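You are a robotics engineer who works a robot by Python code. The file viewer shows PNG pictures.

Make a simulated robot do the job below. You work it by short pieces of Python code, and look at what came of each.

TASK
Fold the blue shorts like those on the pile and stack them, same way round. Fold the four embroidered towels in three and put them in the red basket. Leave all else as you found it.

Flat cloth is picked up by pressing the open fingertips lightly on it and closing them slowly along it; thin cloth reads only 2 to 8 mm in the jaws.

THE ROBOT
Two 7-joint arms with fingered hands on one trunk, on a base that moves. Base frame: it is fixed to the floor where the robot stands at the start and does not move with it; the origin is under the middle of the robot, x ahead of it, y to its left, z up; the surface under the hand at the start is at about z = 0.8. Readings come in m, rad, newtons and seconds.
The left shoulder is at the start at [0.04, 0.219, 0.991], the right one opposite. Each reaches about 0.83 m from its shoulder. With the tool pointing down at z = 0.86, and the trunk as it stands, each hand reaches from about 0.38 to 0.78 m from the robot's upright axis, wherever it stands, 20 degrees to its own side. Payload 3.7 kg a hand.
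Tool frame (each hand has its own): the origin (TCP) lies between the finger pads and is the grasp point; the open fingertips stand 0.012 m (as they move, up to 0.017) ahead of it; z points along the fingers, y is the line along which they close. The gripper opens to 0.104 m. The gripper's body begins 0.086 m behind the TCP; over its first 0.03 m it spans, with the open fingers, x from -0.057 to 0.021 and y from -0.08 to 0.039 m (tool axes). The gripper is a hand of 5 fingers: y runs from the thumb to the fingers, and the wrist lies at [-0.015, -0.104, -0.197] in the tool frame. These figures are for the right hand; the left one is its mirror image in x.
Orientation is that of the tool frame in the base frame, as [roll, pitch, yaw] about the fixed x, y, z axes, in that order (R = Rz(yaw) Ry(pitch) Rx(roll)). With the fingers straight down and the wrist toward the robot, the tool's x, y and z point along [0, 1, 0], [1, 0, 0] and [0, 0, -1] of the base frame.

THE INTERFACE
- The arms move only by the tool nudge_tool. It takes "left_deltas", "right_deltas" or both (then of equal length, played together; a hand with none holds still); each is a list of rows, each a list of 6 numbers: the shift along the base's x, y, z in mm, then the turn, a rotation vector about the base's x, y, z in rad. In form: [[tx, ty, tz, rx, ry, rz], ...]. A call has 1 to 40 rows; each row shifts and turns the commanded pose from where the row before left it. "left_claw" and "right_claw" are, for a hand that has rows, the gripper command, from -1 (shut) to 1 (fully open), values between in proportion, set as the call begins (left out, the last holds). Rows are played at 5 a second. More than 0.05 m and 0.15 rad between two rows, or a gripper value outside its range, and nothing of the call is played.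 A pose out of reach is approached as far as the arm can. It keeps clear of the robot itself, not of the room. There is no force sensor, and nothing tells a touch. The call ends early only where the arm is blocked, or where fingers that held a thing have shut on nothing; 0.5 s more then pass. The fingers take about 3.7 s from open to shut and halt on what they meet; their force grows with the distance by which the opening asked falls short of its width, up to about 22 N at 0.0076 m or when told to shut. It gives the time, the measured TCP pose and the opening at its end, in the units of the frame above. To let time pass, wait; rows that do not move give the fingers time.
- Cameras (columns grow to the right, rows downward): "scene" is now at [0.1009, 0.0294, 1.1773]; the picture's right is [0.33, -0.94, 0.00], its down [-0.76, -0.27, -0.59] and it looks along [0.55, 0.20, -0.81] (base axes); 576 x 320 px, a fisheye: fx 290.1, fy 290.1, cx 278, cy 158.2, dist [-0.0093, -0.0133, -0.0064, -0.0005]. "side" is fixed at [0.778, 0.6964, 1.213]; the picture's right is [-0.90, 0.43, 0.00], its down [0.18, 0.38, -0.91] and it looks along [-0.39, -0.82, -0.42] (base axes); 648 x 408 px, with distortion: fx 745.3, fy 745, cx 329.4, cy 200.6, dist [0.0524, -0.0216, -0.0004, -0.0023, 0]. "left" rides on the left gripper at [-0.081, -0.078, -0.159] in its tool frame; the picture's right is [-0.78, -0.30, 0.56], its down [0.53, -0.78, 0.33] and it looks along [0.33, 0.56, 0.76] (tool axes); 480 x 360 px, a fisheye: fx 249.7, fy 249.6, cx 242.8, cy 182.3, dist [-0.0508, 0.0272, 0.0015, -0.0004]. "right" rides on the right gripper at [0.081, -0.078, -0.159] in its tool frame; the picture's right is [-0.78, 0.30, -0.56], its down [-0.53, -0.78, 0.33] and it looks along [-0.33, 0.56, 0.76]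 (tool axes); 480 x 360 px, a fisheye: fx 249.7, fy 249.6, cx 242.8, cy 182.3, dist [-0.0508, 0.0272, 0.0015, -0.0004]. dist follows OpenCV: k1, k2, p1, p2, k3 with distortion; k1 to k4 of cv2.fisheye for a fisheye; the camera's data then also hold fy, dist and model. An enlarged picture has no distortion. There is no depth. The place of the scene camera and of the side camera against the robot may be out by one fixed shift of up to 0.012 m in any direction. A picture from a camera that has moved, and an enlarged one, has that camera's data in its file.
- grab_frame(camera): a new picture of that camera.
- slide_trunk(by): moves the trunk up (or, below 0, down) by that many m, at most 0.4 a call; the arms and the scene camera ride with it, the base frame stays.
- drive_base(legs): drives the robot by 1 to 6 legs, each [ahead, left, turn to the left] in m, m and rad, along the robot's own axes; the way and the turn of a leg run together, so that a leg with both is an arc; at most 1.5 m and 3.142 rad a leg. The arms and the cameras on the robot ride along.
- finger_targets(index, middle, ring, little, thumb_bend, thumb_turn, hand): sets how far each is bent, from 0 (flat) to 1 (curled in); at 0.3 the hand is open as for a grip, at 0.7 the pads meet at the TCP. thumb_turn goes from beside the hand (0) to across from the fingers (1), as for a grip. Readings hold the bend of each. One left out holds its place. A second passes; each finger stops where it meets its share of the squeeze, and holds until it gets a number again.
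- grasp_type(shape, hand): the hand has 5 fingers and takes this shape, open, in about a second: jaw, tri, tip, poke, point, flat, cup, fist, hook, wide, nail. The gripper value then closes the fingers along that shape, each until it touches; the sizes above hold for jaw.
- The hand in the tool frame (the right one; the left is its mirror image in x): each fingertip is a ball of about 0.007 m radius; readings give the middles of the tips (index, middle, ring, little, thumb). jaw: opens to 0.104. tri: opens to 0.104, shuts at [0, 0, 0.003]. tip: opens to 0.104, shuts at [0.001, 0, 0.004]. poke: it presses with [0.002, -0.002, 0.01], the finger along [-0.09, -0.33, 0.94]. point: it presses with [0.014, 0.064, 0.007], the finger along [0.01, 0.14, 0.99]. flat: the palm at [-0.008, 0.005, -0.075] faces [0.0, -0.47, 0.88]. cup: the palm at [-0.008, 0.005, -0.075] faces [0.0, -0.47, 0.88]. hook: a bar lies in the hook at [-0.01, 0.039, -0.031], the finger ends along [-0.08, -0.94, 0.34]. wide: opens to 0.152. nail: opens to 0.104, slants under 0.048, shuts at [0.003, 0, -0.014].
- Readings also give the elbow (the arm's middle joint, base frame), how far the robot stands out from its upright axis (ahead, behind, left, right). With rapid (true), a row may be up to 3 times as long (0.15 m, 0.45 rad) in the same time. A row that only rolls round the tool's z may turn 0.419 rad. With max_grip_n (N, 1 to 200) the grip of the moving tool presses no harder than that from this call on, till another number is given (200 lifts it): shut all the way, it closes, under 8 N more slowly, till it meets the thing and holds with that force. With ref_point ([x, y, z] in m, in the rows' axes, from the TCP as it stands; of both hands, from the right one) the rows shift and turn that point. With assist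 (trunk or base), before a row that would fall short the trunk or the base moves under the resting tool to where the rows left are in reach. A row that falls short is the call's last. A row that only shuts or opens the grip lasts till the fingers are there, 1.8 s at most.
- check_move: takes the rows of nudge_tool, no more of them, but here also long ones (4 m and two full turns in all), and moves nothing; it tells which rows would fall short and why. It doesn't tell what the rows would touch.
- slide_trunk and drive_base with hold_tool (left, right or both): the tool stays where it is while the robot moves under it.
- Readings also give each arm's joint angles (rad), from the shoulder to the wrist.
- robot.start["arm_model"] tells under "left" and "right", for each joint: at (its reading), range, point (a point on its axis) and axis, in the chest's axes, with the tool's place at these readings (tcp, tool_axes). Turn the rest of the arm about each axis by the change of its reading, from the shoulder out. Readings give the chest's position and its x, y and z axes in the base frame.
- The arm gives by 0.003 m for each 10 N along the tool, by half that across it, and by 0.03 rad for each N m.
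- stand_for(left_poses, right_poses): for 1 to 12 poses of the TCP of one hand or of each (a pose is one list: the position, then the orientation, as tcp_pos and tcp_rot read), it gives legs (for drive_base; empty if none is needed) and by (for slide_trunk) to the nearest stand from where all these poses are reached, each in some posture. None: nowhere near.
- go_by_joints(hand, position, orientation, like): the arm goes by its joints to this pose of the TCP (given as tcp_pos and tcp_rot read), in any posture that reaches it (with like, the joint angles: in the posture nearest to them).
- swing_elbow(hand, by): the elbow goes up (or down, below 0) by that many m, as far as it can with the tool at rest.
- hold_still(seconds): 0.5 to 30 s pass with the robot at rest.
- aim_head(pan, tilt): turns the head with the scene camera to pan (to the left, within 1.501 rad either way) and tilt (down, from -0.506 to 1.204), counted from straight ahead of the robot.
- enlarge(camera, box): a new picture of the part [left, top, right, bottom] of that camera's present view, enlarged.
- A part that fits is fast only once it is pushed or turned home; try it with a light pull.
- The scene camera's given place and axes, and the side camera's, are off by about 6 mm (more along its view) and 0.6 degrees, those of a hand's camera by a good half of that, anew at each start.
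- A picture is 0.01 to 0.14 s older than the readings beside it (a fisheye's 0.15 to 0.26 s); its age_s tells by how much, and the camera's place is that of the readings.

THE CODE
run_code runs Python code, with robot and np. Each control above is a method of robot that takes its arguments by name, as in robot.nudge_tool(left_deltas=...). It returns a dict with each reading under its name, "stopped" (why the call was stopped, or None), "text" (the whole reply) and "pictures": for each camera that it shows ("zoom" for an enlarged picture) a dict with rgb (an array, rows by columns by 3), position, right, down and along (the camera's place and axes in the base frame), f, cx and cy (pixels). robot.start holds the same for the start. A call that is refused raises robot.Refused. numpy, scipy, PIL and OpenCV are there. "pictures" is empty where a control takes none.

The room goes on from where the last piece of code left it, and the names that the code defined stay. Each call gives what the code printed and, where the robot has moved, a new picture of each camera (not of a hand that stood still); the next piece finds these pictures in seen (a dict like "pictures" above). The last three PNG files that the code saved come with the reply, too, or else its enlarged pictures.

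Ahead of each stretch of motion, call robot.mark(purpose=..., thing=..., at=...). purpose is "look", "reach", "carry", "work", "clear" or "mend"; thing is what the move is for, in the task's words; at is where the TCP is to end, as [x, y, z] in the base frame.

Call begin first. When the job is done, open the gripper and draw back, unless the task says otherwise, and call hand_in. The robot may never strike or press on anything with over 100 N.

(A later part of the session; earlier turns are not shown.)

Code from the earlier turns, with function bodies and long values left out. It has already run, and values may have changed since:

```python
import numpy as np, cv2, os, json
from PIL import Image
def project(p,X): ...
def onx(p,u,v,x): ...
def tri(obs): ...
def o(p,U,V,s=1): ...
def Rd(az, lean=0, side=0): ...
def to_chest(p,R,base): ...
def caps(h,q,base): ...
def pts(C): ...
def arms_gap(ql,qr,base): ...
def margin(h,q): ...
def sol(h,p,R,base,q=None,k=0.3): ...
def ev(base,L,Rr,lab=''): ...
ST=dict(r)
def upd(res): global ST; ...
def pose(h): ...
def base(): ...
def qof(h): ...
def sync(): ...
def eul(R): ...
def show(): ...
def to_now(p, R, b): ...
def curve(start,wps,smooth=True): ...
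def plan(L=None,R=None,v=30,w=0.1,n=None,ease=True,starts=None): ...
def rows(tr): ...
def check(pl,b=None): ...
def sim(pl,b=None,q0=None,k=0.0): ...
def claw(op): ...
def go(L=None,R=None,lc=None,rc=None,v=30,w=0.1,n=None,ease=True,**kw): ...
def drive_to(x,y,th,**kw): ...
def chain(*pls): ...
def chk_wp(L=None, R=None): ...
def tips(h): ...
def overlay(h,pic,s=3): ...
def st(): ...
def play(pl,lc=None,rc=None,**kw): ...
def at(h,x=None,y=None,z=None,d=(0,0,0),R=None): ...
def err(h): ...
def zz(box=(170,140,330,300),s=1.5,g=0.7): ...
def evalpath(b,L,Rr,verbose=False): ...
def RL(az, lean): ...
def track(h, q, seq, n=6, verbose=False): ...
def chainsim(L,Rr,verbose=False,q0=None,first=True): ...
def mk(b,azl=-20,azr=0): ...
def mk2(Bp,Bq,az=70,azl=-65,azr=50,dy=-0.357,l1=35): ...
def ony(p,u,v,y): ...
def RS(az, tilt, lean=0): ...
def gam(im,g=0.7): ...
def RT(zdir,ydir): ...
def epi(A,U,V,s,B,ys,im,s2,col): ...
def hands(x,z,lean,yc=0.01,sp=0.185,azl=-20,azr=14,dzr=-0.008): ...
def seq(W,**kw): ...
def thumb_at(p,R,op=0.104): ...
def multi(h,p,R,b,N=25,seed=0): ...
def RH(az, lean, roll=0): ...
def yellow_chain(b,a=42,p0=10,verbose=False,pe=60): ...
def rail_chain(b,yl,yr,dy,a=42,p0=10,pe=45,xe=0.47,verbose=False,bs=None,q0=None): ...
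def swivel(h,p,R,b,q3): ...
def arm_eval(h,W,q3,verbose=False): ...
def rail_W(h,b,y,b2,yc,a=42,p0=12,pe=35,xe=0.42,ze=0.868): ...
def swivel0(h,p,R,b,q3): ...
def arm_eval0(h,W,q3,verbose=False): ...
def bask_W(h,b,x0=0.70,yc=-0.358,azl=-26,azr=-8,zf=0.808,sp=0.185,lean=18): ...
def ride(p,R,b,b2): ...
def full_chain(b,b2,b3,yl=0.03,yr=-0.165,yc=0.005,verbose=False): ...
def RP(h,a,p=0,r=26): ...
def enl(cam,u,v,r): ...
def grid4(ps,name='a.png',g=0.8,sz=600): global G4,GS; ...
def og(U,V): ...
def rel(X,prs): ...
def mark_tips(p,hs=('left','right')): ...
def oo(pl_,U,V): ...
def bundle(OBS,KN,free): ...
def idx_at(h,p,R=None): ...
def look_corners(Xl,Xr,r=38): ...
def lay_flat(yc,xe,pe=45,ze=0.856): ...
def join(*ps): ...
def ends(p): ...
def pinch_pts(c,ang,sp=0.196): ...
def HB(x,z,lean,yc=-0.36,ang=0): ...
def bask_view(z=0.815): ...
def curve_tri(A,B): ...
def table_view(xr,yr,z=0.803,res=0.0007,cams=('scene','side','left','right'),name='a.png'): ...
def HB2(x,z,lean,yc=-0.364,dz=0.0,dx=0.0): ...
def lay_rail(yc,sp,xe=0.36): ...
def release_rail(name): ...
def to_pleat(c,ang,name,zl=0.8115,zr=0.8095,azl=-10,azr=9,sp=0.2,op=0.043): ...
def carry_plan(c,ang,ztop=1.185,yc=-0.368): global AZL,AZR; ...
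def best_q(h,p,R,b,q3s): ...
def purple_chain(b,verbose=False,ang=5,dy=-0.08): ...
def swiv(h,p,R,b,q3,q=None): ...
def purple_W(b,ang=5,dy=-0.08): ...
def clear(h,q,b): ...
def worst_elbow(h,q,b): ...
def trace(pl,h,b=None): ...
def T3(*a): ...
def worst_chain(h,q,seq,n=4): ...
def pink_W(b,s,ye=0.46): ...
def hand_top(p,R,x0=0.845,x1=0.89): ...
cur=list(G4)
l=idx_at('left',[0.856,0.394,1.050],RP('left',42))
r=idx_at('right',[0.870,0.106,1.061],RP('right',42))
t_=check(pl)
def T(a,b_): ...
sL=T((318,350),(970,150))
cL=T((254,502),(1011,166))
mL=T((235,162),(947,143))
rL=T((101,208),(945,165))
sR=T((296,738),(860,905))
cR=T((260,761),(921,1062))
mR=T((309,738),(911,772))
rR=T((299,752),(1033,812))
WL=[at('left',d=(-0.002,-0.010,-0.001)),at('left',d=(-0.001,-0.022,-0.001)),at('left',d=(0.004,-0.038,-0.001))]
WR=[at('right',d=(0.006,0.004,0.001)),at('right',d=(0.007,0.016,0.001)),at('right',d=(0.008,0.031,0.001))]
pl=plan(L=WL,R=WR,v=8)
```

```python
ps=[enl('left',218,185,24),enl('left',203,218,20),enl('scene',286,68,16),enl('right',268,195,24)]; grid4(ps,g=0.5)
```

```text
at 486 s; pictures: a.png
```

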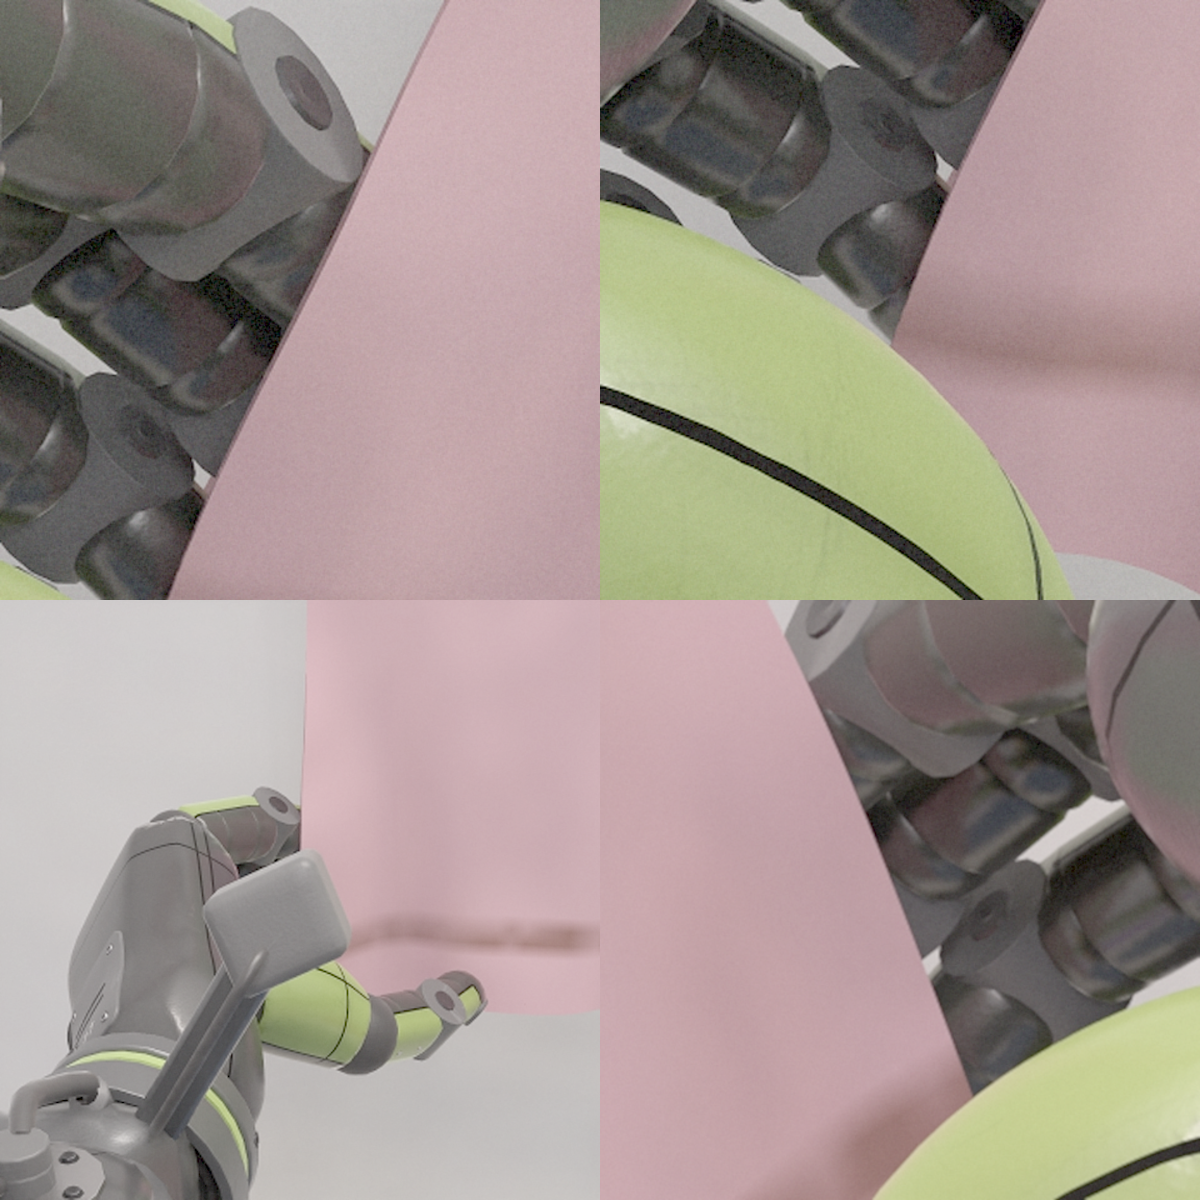

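```python
robot.mark(purpose='carry',thing='pink towel',at=[0.79,0.345,1.045])
go(L=[at('left')],R=[at('right')],lc=0,rc=0,n=7,ease=False); show()
go(L=[at('left',d=(-0.048,0.001,0.008))],R=[at('right',d=(-0.06,0,0.004))],v=15); show()
pics={c:robot.grab_frame(camera=c)['pictures'][c] for c in ('left','right','scene')}
ps=[enl('left',245,220,85),enl('right',240,220,85)]
for h in ('left','right'):
    u,v=project(pics['scene'],pose(h)[0]); ps.append(enl('scene',u,v-8,32))
grid4(ps,g=0.6)
```

```text
t 489.6 base [0.093 0.26  0.186 1.169] out [0.78, 0.34, 0.32, 0.5]
left [0.8403 0.3438 1.0368] cmd-d [-0.2 -0.7 -0.1] az 45 z [ 0.74 -0.6  -0.29] open 0.0 q [ 1.16  0.12 -1.2   1.02 -0.39 -0.55  2.56] elb [0.3731, 0.5571, 1.0481] clr [0.146 0.118 0.115]
right [0.8556 0.1529 1.0486] cmd-d [-0.1  0.8 -0. ] az -45 z [ 0.74  0.61 -0.3 ] open 0.0 q [ 1.04  0.73 -1.08  1.46 -0.26 -0.74  2.55] elb [0.4199, -0.102, 1.052] clr [0.13  0.1   0.211]
t 491.0 base [0.093 0.261 0.186 1.169] out [0.73, 0.34, 0.36, 0.52]
left [0.7916 0.3448 1.0454] cmd-d [-0.9 -0.7  0.5] az 45 z [ 0.74 -0.6  -0.29] open 0.0 q [ 1.11  0.25 -1.22  1.34 -0.32 -0.73  2.5 ] elb [0.3548, 0.596, 1.0371] clr [0.168 0.138 0.132]
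right [0.7963 0.152  1.0572] cmd-d [ 0.6 -0.1  4.6] az -45 z [ 0.75  0.6  -0.29] open 0.0 q [ 0.97  0.85 -1.07  1.75 -0.27 -0.9   2.55] elb [0.397, -0.1339, 1.051] clr [0.19  0.126 0.228]
at 492 s; pictures: scene, right, left, side, a.png
```

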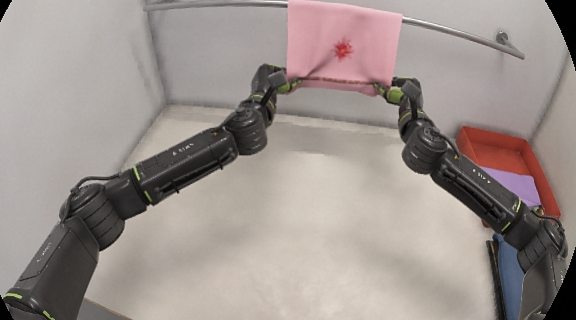

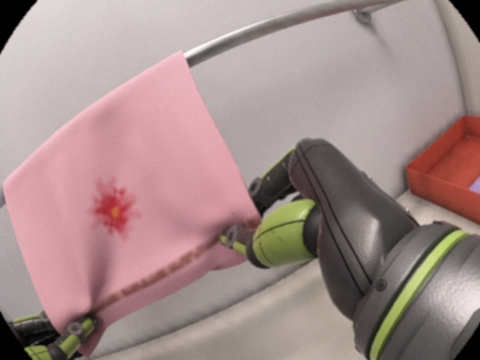

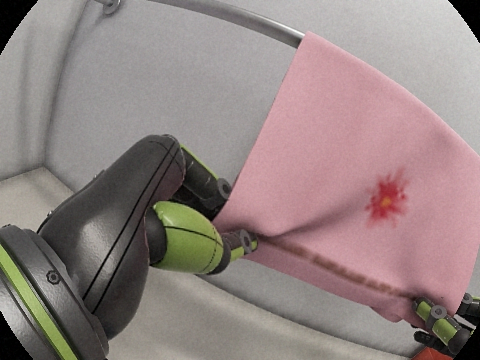

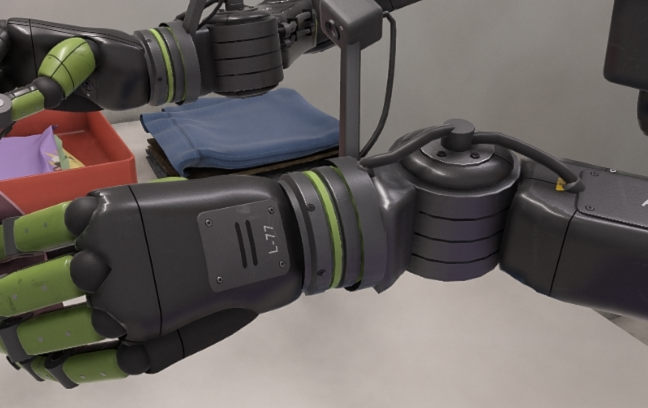

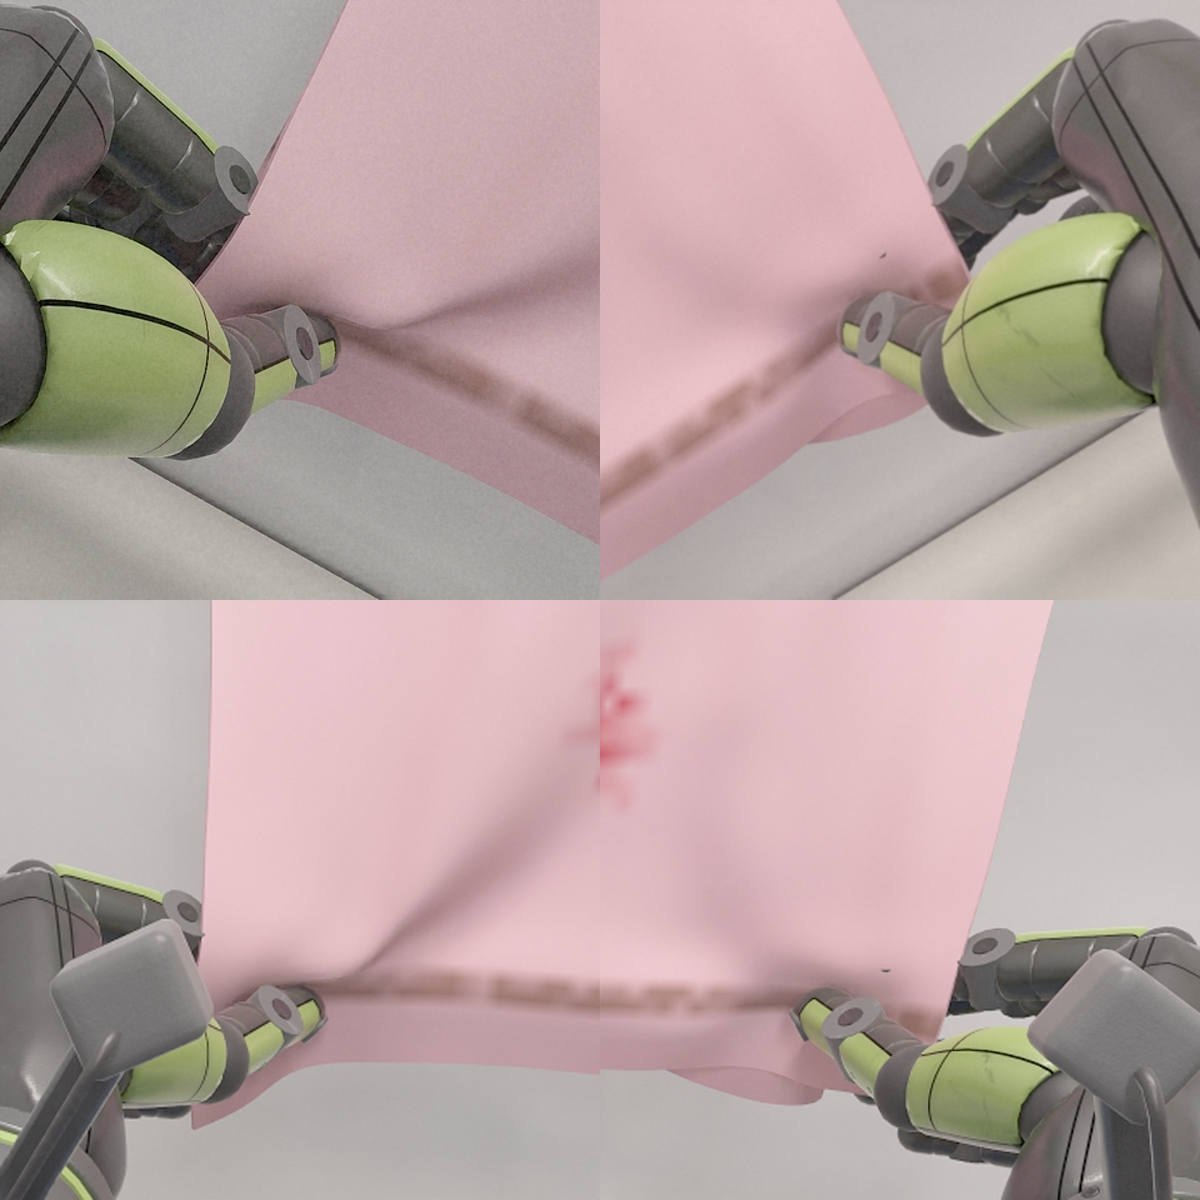

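```python
print([np.round(onx(*og(272,150),x),3) for x in (0.80,0.82,0.84,0.86,0.88)])
ps=[enl('left',243,165,22),enl('left',275,90,45),enl('right',215,125,50),enl('right',75,325,40)]; grid4(ps,g=0.55)
Z=enl('side',40,250,110); Image.fromarray(gam(Z['rgb'],0.6)).save('b.png')
```

```text
[array([0.8  , 0.368, 1.074]), array([0.82 , 0.37 , 1.067]), array([0.84 , 0.372, 1.06 ]), array([0.86 , 0.374, 1.052]), array([0.88 , 0.376, 1.045])]
at 492 s; pictures: a.png, b.png
```

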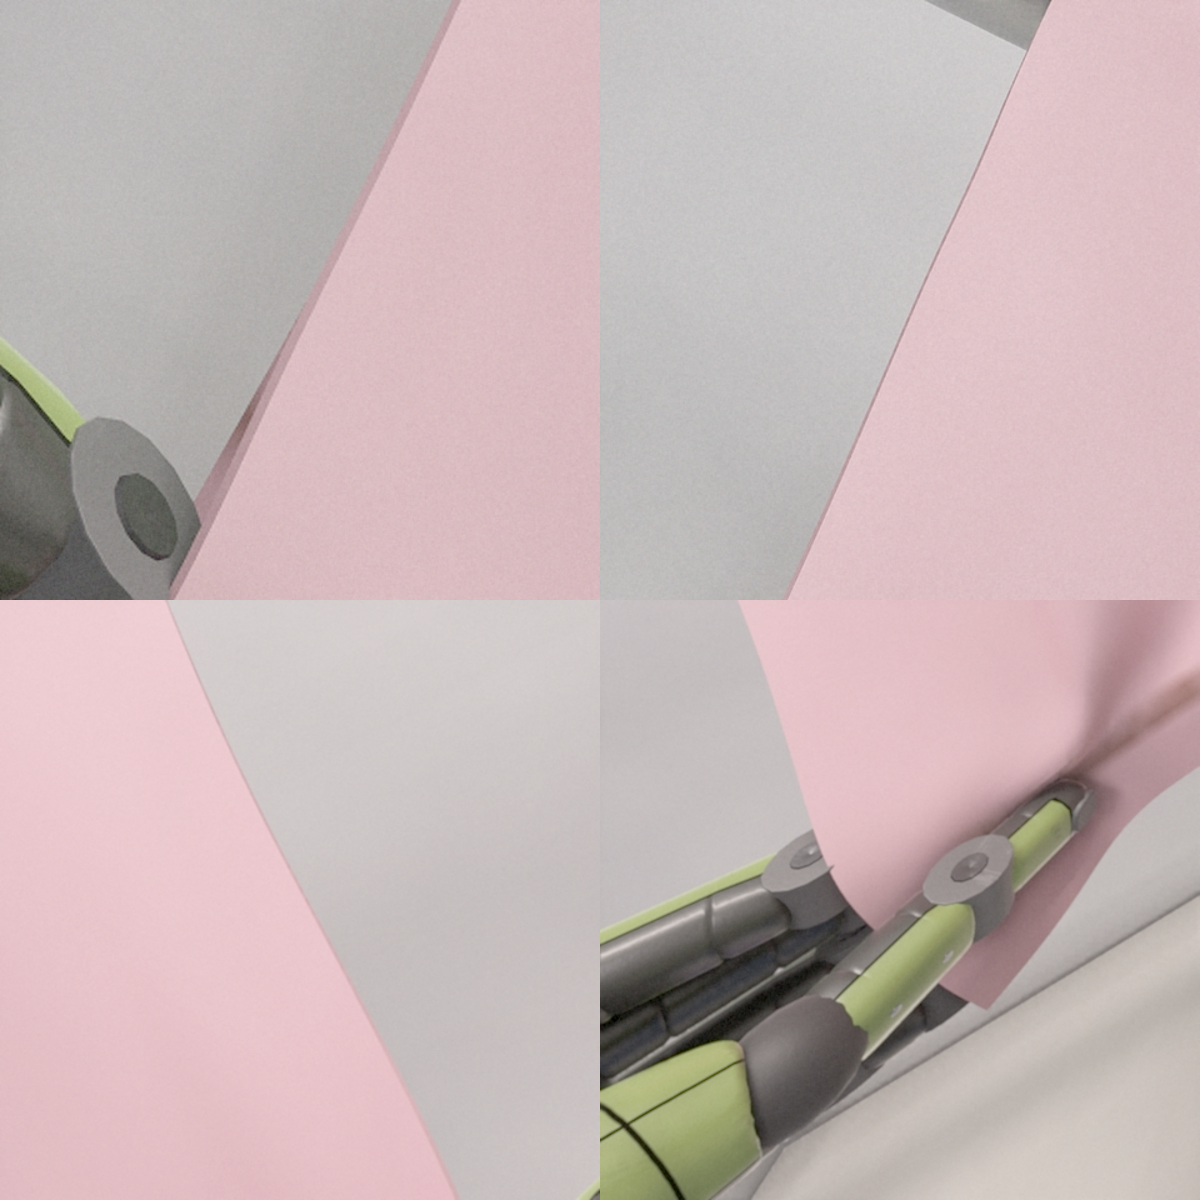

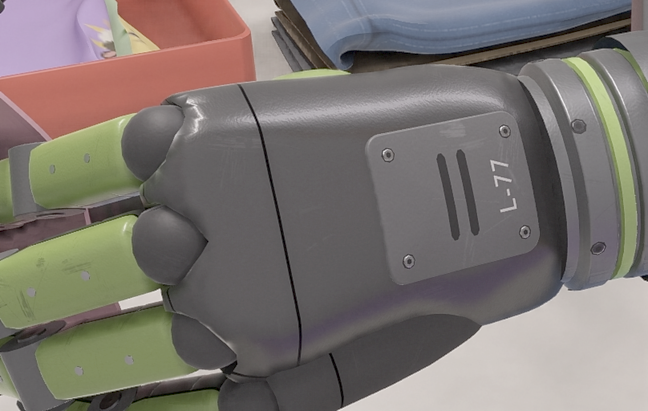

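```python
robot.mark(purpose='mend',thing='pink towel',at=[0.82,0.10,1.05])
p1=plan(R=[at('right',d=(0.018,0,0.0))],n=5,ease=False)
p2=plan(R=[([0.818,0.125,1.052],RP('right',42)),([0.818,0.098,1.051],RP('right',42))],v=12,starts=ends(p1))
pl=join(p1,p2); sim(pl); play(pl,rc=0.036); robot.hold_still(seconds=0.5); show(); print(np.round(tips('right'),3))
pics={c:robot.grab_frame(camera=c)['pictures'][c] for c in ('left','right','scene')}
X=np.array([0.845,0.125,1.04]); ps=[]
for c_,r in (('left',38),('right',60),('scene',24)):
    u,v=project(pics[c_],X); ps.append(enl(c_,u,v,r))
ps.append(enl('right',190,160,130)); grid4(ps,g=0.6)
```

```text
sim right maxerr 0.000 minclr(wall,tab,chest) [0.167 0.118 0.222] margin 0.40 qend [ 0.95  0.93 -1.05  1.65 -0.26 -0.73  2.6 ]
t 494.5 base [0.093 0.26  0.186 1.168] out [0.73, 0.34, 0.36, 0.54]
left [0.7919 0.3453 1.0452] cmd-d [-0.6 -0.2  0.3] az 45 z [ 0.74 -0.6  -0.29] open 0.0 q [ 1.11  0.26 -1.22  1.34 -0.32 -0.72  2.5 ] elb [0.3539, 0.5969, 1.0372] clr [0.167 0.138 0.133]
right [0.8177 0.0984 1.0509] cmd-d [-0.3  0.4 -0.1] az -45 z [ 0.74  0.6  -0.29] open 0.0364 q [ 0.96  0.93 -1.05  1.66 -0.26 -0.74  2.6 ] elb [0.383, -0.1551, 1.06] clr [0.168 0.117 0.242]
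[[0.838 0.086 1.063]
 [0.837 0.079 1.049]
 [0.835 0.069 1.035]
 [0.827 0.054 1.025]
 [0.802 0.118 1.042]]
at 497 s; pictures: scene, right, side, a.png
```

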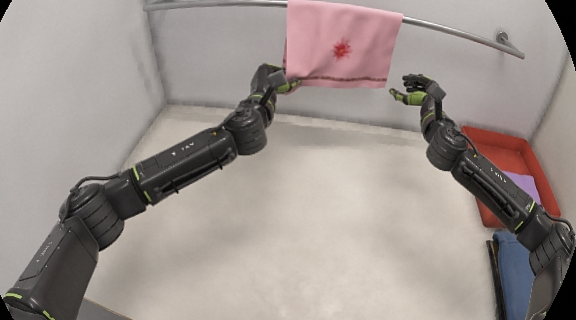

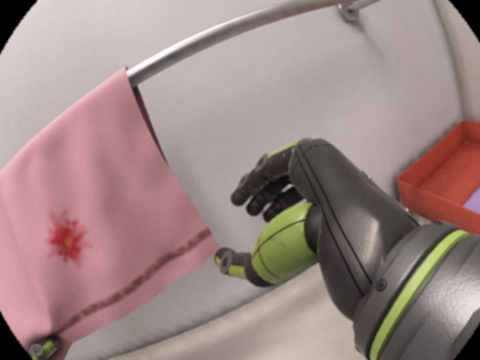

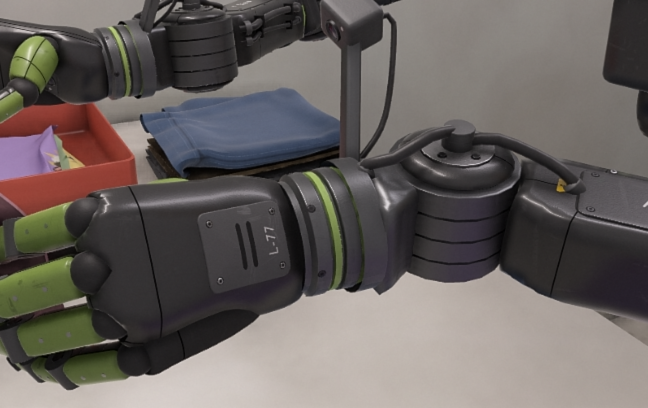

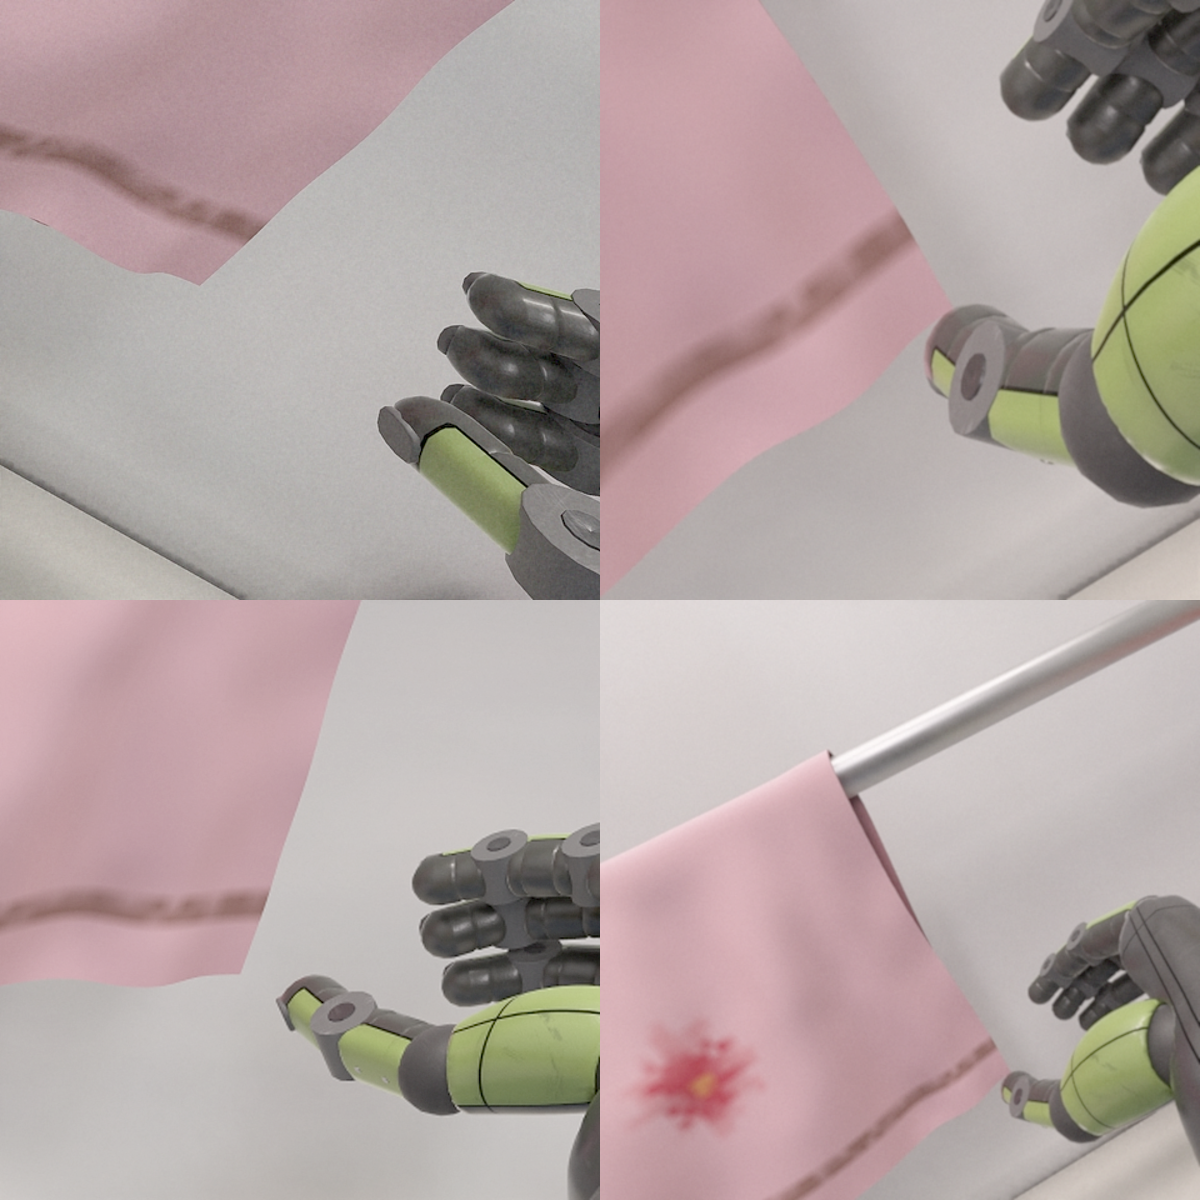

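```python
sR=T((260,229),(908,224)); cR=T((199,286),(952,309)); iR=T((464,284),(1000,88)); mR=T((438,345),(1066,127)); rR=T((441,398),(1141,158))
for n,x in zip('sR cR iR mR rR'.split(),(sR,cR,iR,mR,rR)): print(n,np.round(x[0],4),x[1])
print('idx-stripe',iR[0]-sR[0],'mid-stripe',mR[0]-sR[0],'ring-stripe',rR[0]-sR[0])
print('scene+right corner',tri([og(240,973),og(952,309)]),'stripe',tri([og(266,905),og(908,224)]),'mid nail',tri([og(420,925),og(1066,127)]))
print('back hem bit',[np.round(onx(*og(40,222),x),3) for x in (0.85,0.87,0.89)])
print('back edge in right cam',[np.round(onx(*og(920,930),x),3) for x in (0.85,0.87,0.89)])
```

```text
sR [0.8459 0.1234 1.0487] 0.0009
cR [0.8444 0.1249 1.0259] 0.0024
iR [0.8311 0.0938 1.0697] 0.0017
mR [0.8309 0.0866 1.0539] 0.0039
rR [0.8291 0.0769 1.0416] 0.0037
idx-stripe [-0.0148 -0.0296  0.021 ] mid-stripe [-0.015  -0.0368  0.0053] ring-stripe [-0.0168 -0.0465 -0.0071]
scene+right corner (array([0.8658, 0.1284, 1.013 ]), [0.0026, 0.0026]) stripe (array([0.8647, 0.1268, 1.0372]), [0.003, 0.003]) mid nail (array([0.8474, 0.0868, 1.0456]), [0.0044, 0.0044])
back hem bit [array([0.85 , 0.165, 1.013]), array([0.87 , 0.149, 1.002]), array([0.89 , 0.132, 0.99 ])]
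back edge in right cam [array([0.85 , 0.126, 1.122]), array([0.87 , 0.129, 1.12 ]), array([0.89 , 0.132, 1.118])]
at 497 s; pictures: none, as the robot has not moved
```

```python
Rr_=RP('right',42)
pl=plan(R=[([0.8437,0.114,1.050],Rr_),([0.8437,0.136,1.049],Rr_),([0.835,0.155,1.049],Rr_)],v=9); sim(pl)
robot.mark(purpose='mend',thing='pink towel',at=[0.835,0.155,1.049])
play(pl); show()
pics={c:robot.grab_frame(camera=c)['pictures'][c] for c in ('left','right','scene')}
X=np.array([0.845,0.135,1.04]); ps=[]
for c_,r in (('left',45),('right',70),('scene',24)):
    u,v=project(pics[c_],X); ps.append(enl(c_,u,v,r))
ps.append(enl('right',210,160,130)); grid4(ps,g=0.6)
```

```text
sim right maxerr 0.000 minclr(wall,tab,chest) [0.141 0.107 0.215] margin 0.40 qend [ 1.01  0.76 -1.08  1.55 -0.28 -0.8   2.56]
t 499.5 base [0.093 0.261 0.186 1.168] out [0.74, 0.34, 0.36, 0.5]
left [0.792  0.3453 1.045 ] cmd-d [-0.5 -0.2  0.1] az 45 z [ 0.74 -0.6  -0.29] open 0.0 q [ 1.11  0.26 -1.22  1.34 -0.32 -0.73  2.5 ] elb [0.3539, 0.5969, 1.0372] clr [0.167 0.138 0.132]
right [0.8346 0.156  1.0488] cmd-d [-0.4  1.  -0.2] az -45 z [ 0.74  0.6  -0.29] open 0.0364 q [ 1.    0.76 -1.07  1.57 -0.28 -0.8   2.55] elb [0.412, -0.1109, 1.0469] clr [0.151 0.109 0.215]
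at 500 s; pictures: scene, right, side, a.png
```

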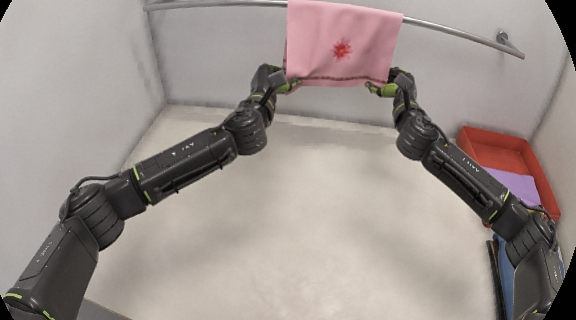

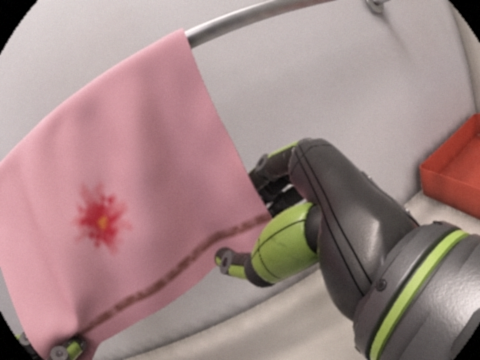

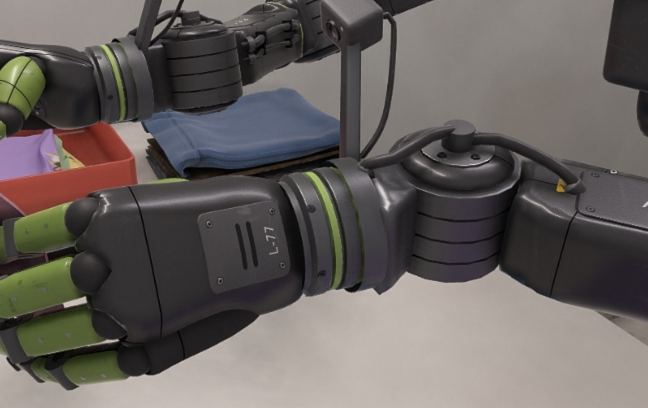

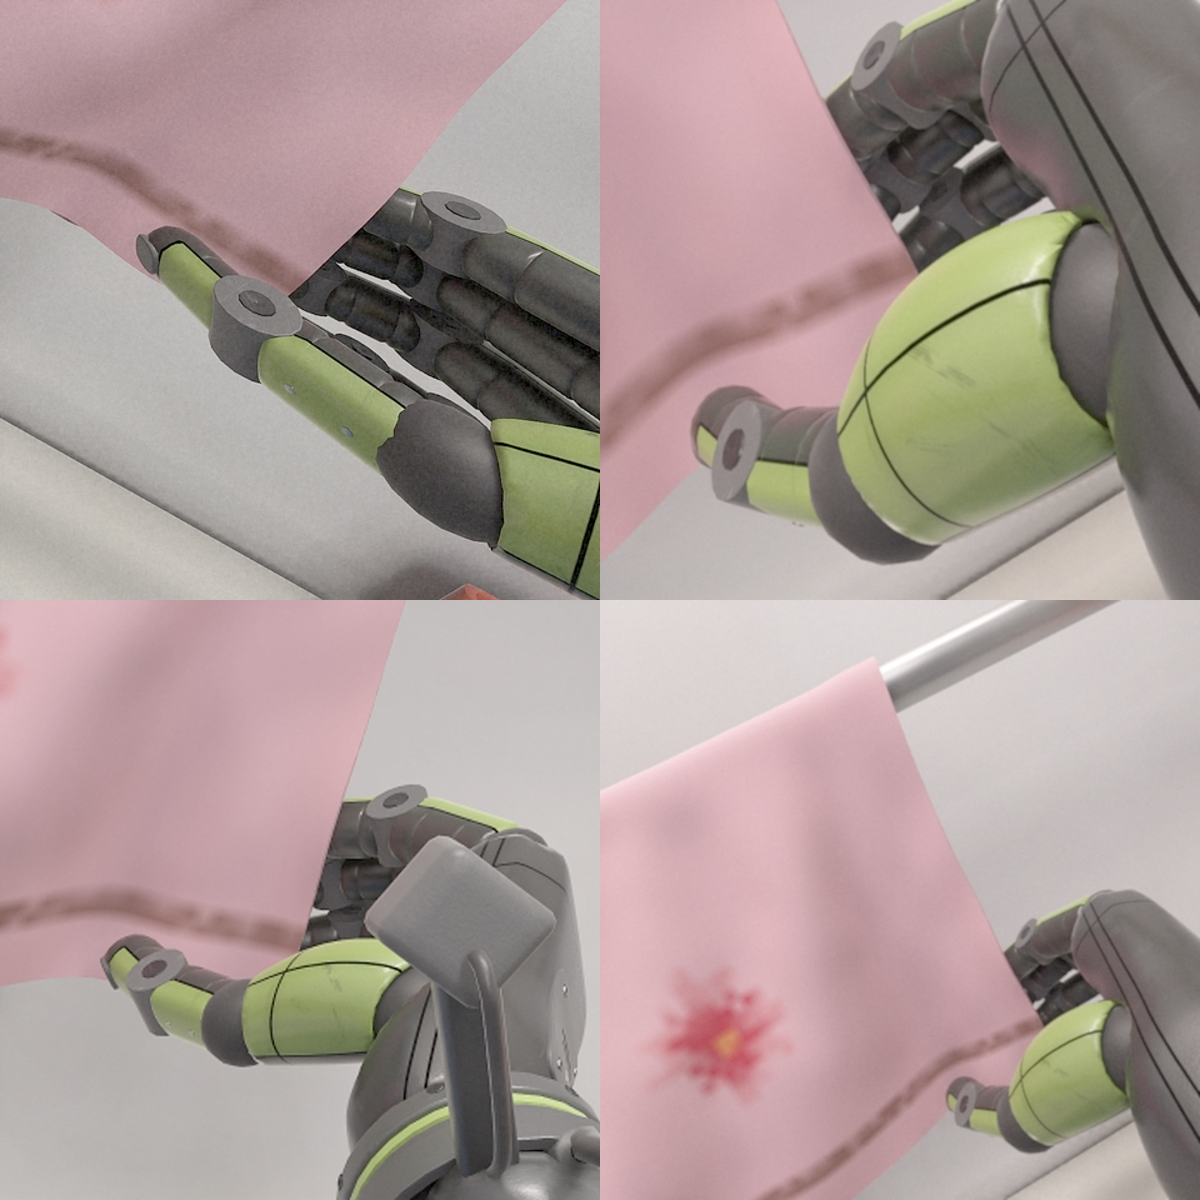

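```python
robot.mark(purpose='carry',thing='pink towel',at=[0.785,0.152,1.055])
go(R=[at('right',d=(0,-0.001,0))],rc=0,n=7,ease=False)
go(L=[at('left',d=(-0.012,0,0.003))],R=[([0.78,0.152,1.052],Rr_)],v=15); show()
pics={c:robot.grab_frame(camera=c)['pictures'][c] for c in ('left','right','scene')}
u,v=project(pics['left'],pose('right')[0]); ps=[enl('left',u,v,50),enl('right',240,220,85)]
u,v=project(pics['scene'],pose('right')[0]); ps.append(enl('scene',u,v-8,32)); ps.append(enl('scene',340,50,70))
grid4(ps,g=0.6)
```

```text
STOPPED: stopped in row 4 (right hand): the arm was blocked; the commanded pose is now the measured one
MSG ['stopped in row 4 (right hand): the arm was blocked; the commanded pose is now the measured one']
t 502.6 base [0.093 0.26  0.186 1.168] out [0.73, 0.34, 0.36, 0.5]
left [0.792  0.3453 1.045 ] cmd-d [-0.5 -0.2  0.1] az 45 z [ 0.74 -0.6  -0.29] open 0.0 q [ 1.11  0.26 -1.22  1.34 -0.32 -0.73  2.5 ] elb [0.3539, 0.5969, 1.0372] clr [0.167 0.138 0.132]
right [0.8344 0.1557 1.049 ] cmd-d [-0.6  1.7  0. ] az -45 z [ 0.74  0.6  -0.29] open 0.0 q [ 1.    0.76 -1.07  1.57 -0.28 -0.8   2.55] elb [0.412, -0.1109, 1.0469] clr [0.151 0.109 0.216]
Traceback (most recent call last):
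  File "code224", line 2, in <module>
    go(R=[at('right',d=(0,-0.001,0))],rc=0,n=7,ease=False)
    ~~^^^^^^^^^^^^^^^^^^^^^^^^^^^^^^^^^^^^^^^^^^^^^^^^^^^^
  File "code10", line 77, in go
    def go(L=None,R=None,lc=None,rc=None,v=30,w=0.1,n=None,ease=True,**kw): return play(plan(L,R,v,w,n,ease),lc,rc,**kw)
                                                                                   ~~~~^^^^^^^^^^^^^^^^^^^^^^^^^^^^^^^^^
  File "code15", line 18, in play
    show(); sync(); raise RuntimeError('move ended short')
                    ^^^^^^^^^^^^^^^^^^^^^^^^^^^^^^^^^^^^^^
RuntimeError: move ended short
at 503 s; pictures: scene, right, side
```

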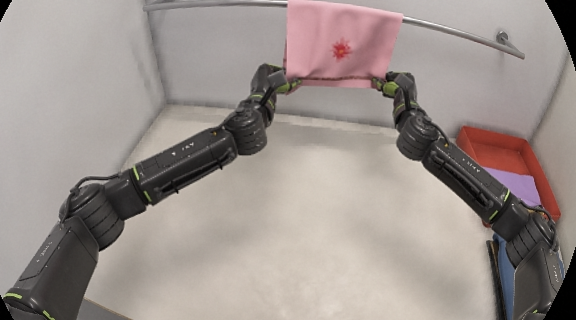

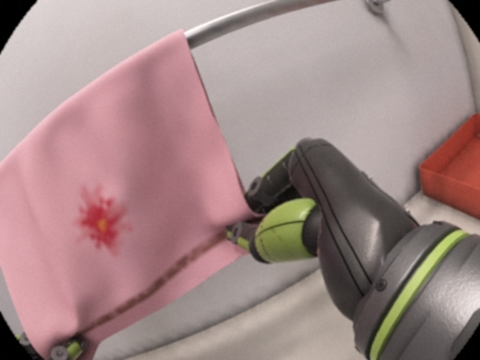

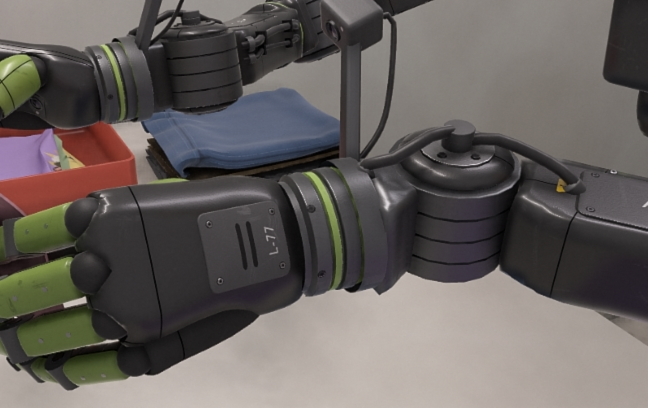

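```python
print(np.round(tips('right'),3)); print({k:v for k,v in ST.items() if 'bend' in k or 'right' in k and 'tip' not in k})
pics={c:robot.grab_frame(camera=c)['pictures'][c] for c in ('left','right','scene')}
u,v=project(pics['left'],pose('right')[0]); ps=[enl('left',u,v,40),enl('right',245,220,55)]
u,v=project(pics['scene'],pose('right')[0]); ps.append(enl('scene',u,v-4,22)); ps.append(enl('scene',470,170,120))
grid4(ps,g=0.6)
```

```text
[[0.841 0.158 1.054]
 [0.837 0.152 1.037]
 [0.835 0.144 1.025]
 [0.827 0.128 1.015]
 [0.834 0.158 1.046]]
{'left_bend': [0.7, 0.71, 0.72, 0.71, 0.7, 1.0], 'right_tcp_pos': [0.8344, 0.1557, 1.049], 'right_tcp_rot': [2.303, -1.118, 1.572], 'right_opening': 0.0, 'right_shape': 'jaw', 'right_bend': [0.7, 0.71, 0.72, 0.72, 0.7, 1.0], 'right_joint angles': [1.002, 0.763, -1.07, 1.567, -0.281, -0.801, 2.55], 'right_elbow': [0.412, -0.1109, 1.0469], "right joints allow a turn about the tool's z of": [3.142, -0.698], 'right hand out of reach, approached as far as the arm can': 'row 3 (row 3: the arm is stretched; short by 0.01 m and 0.0 rad)', 'stopped in row 4 (right hand)': 'the arm was blocked; the commanded pose is now the measured one'}
at 503 s; pictures: a.png
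```

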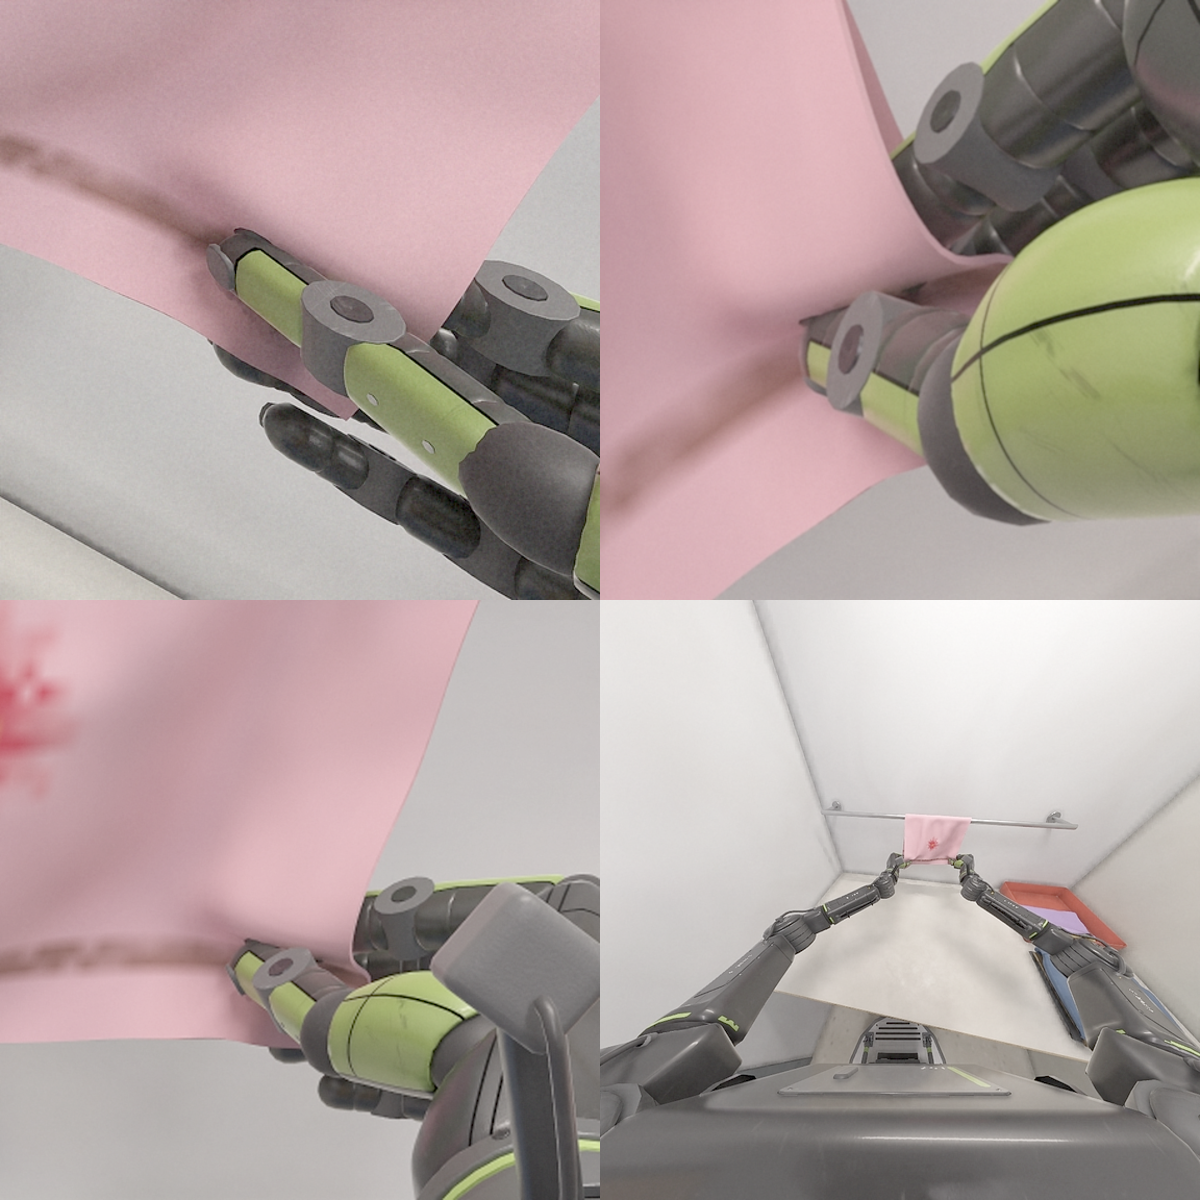

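```python
robot.mark(purpose='carry',thing='pink towel',at=[0.775,0.152,1.052])
go(L=[([0.775,0.346,1.05],RP('left',42))],R=[([0.775,0.152,1.052],Rr_)],v=16,rc=0,lc=0); show()
pics={c:robot.grab_frame(camera=c)['pictures'][c] for c in ('left','right','scene')}
u,v=project(pics['left'],pose('right')[0]); ps=[enl('left',u,v,50),enl('right',240,200,100),enl('left',240,200,100),enl('scene',340,55,70)]
grid4(ps,g=0.6)
```

```text
t 504.1 base [0.093 0.26  0.186 1.168] out [0.71, 0.34, 0.37, 0.53]
left [0.7743 0.3456 1.0506] cmd-d [-0.7 -0.4  0.6] az 45 z [ 0.74 -0.6  -0.29] open 0.0 q [ 1.1   0.29 -1.21  1.44 -0.3  -0.78  2.47] elb [0.348, 0.608, 1.034] clr [0.156 0.146 0.137]
right [0.7748 0.1525 1.0519] cmd-d [-0.2  0.5 -0.1] az -45 z [ 0.74  0.6  -0.29] open 0.0 q [ 0.92  0.88 -1.06  1.84 -0.28 -0.95  2.56] elb [0.3869, -0.1421, 1.0461] clr [0.211 0.12  0.228]
at 504 s; pictures: scene, right, left, side, a.png
```

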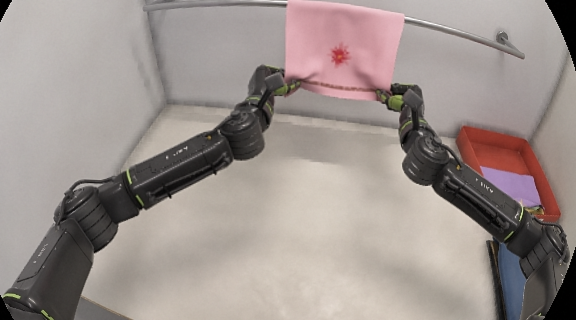

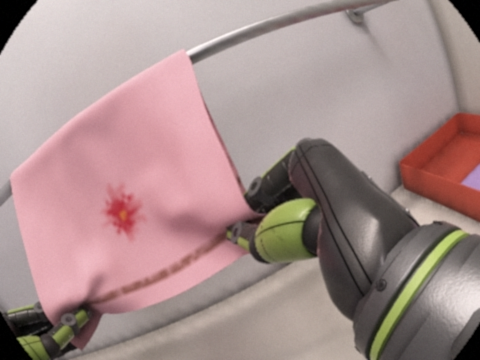

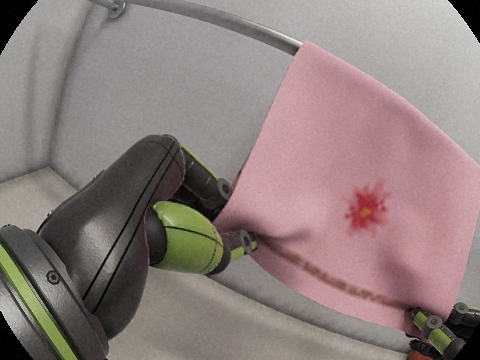

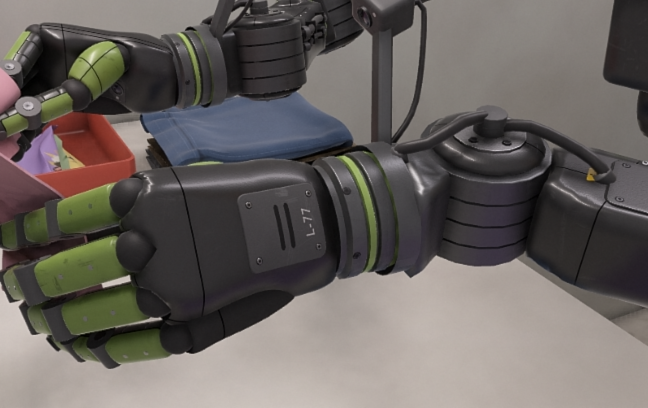

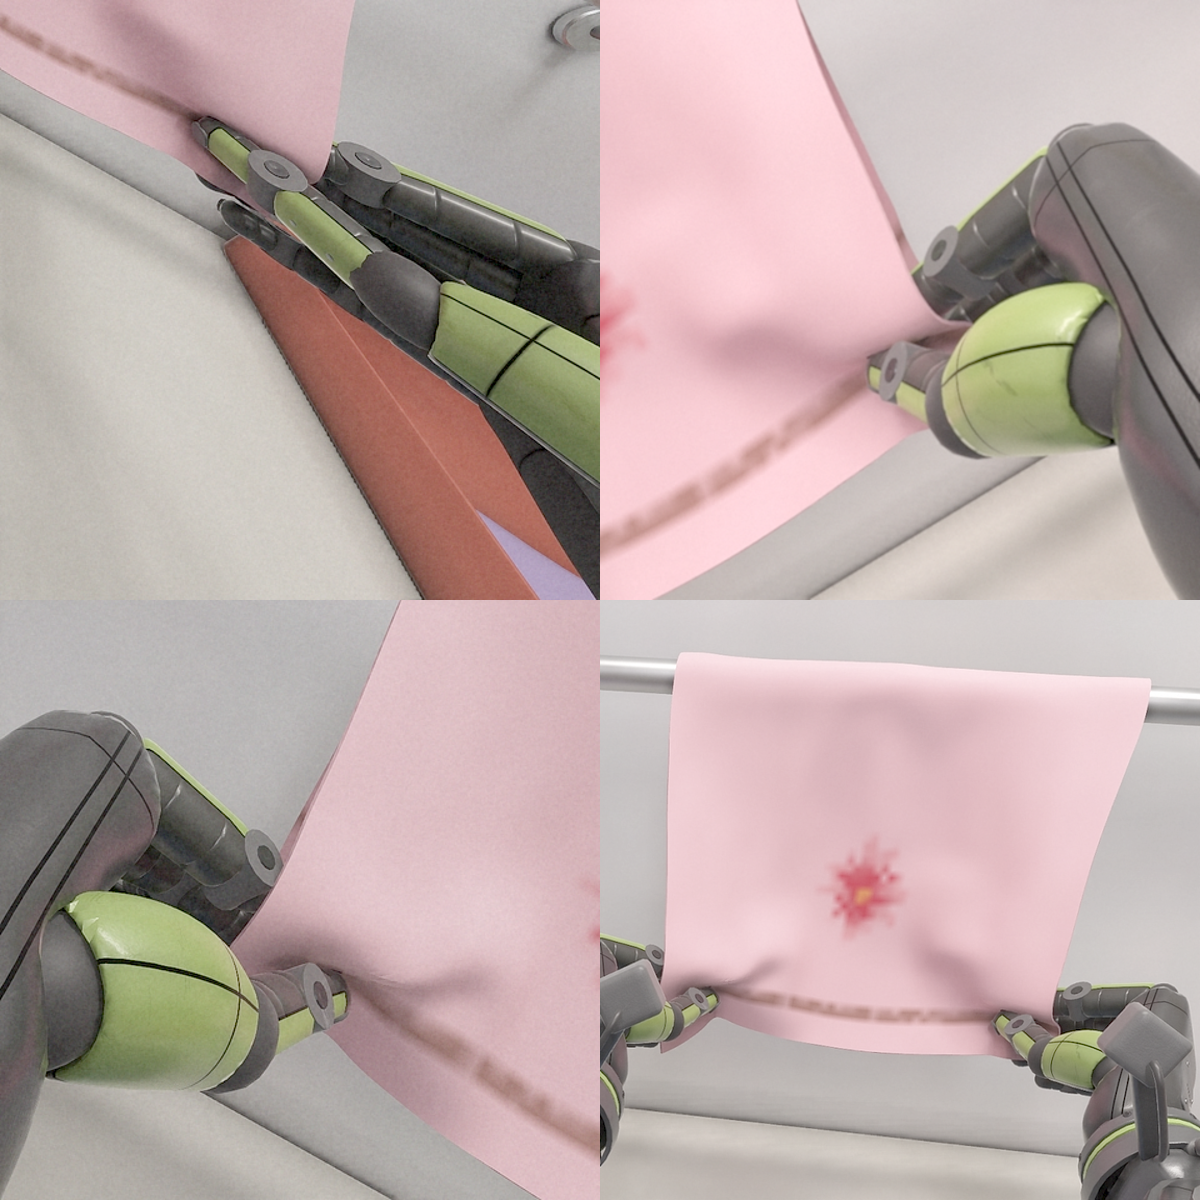

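```python
b0=base()
for back,xe in ((0.16,0.36),(0.18,0.35),(0.2,0.34)):
    b2=(b0[0]-back,b0[1],b0[2],b0[3]); yc=0.249; S={}
    for h,s in (('left',1),('right',-1)):
        S[h]=[(*pose(h),b0),ride(*pose(h),b0,b2),([0.57,yc+s*0.095,1.02],RP(h,42,14),b2),([0.48,yc+s*0.0985,0.94],RP(h,42,38),b2),([xe,yc+s*0.0985,0.84],RP(h,42,64),b2),([xe-0.028,yc+s*0.132,0.848],RP(h,42,66),b2),([xe+0.015,yc+s*0.134,0.89],RP(h,34,62,42),b2),([xe+0.11,yc+s*0.1,0.812],Rd(-s*10),b2)]
        w,c_,e,m,q=worst_chain(h,qof(h),S[h]); print(back,h,np.round(w,2),np.round(c_,3),round(e,3),round(m,2),np.round(q,2))
```

```text
0.16 left [0.62 0.64 0.66 0.67 0.7  0.7  0.67] [0.057 0.077 0.12 ] 0.0 0.45 [ 1.25  0.32 -1.64  1.48  0.71 -0.99  1.06]
0.16 right [-0.15 -0.16 -0.17 -0.18 -0.19 -0.2  -0.14] [0.25  0.077 0.102] 0.0 0.15 [ 1.03  0.88 -1.4   1.86  0.57 -1.11  1.18]
0.18 left [0.62 0.63 0.66 0.67 0.7  0.7  0.67] [0.059 0.077 0.13 ] 0.0 0.48 [ 1.26  0.3  -1.65  1.43  0.74 -0.97  1.04]
0.18 right [-0.15 -0.15 -0.16 -0.18 -0.19 -0.19 -0.14] [0.255 0.077 0.11 ] 0.0 0.18 [ 1.05  0.87 -1.41  1.82  0.59 -1.09  1.16]
0.2 left [0.62 0.62 0.65 0.67 0.7  0.69 0.66] [0.061 0.077 0.137] 0.0 0.52 [ 1.27  0.28 -1.66  1.38  0.77 -0.94  1.02]
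0.2 right [-0.15 -0.15 -0.16 -0.17 -0.19 -0.19 -0.13] [0.26  0.077 0.118] 0.0 0.22 [ 1.07  0.85 -1.43  1.78  0.61 -1.07  1.14]
at 504 s; pictures: none, as the robot has not moved
```

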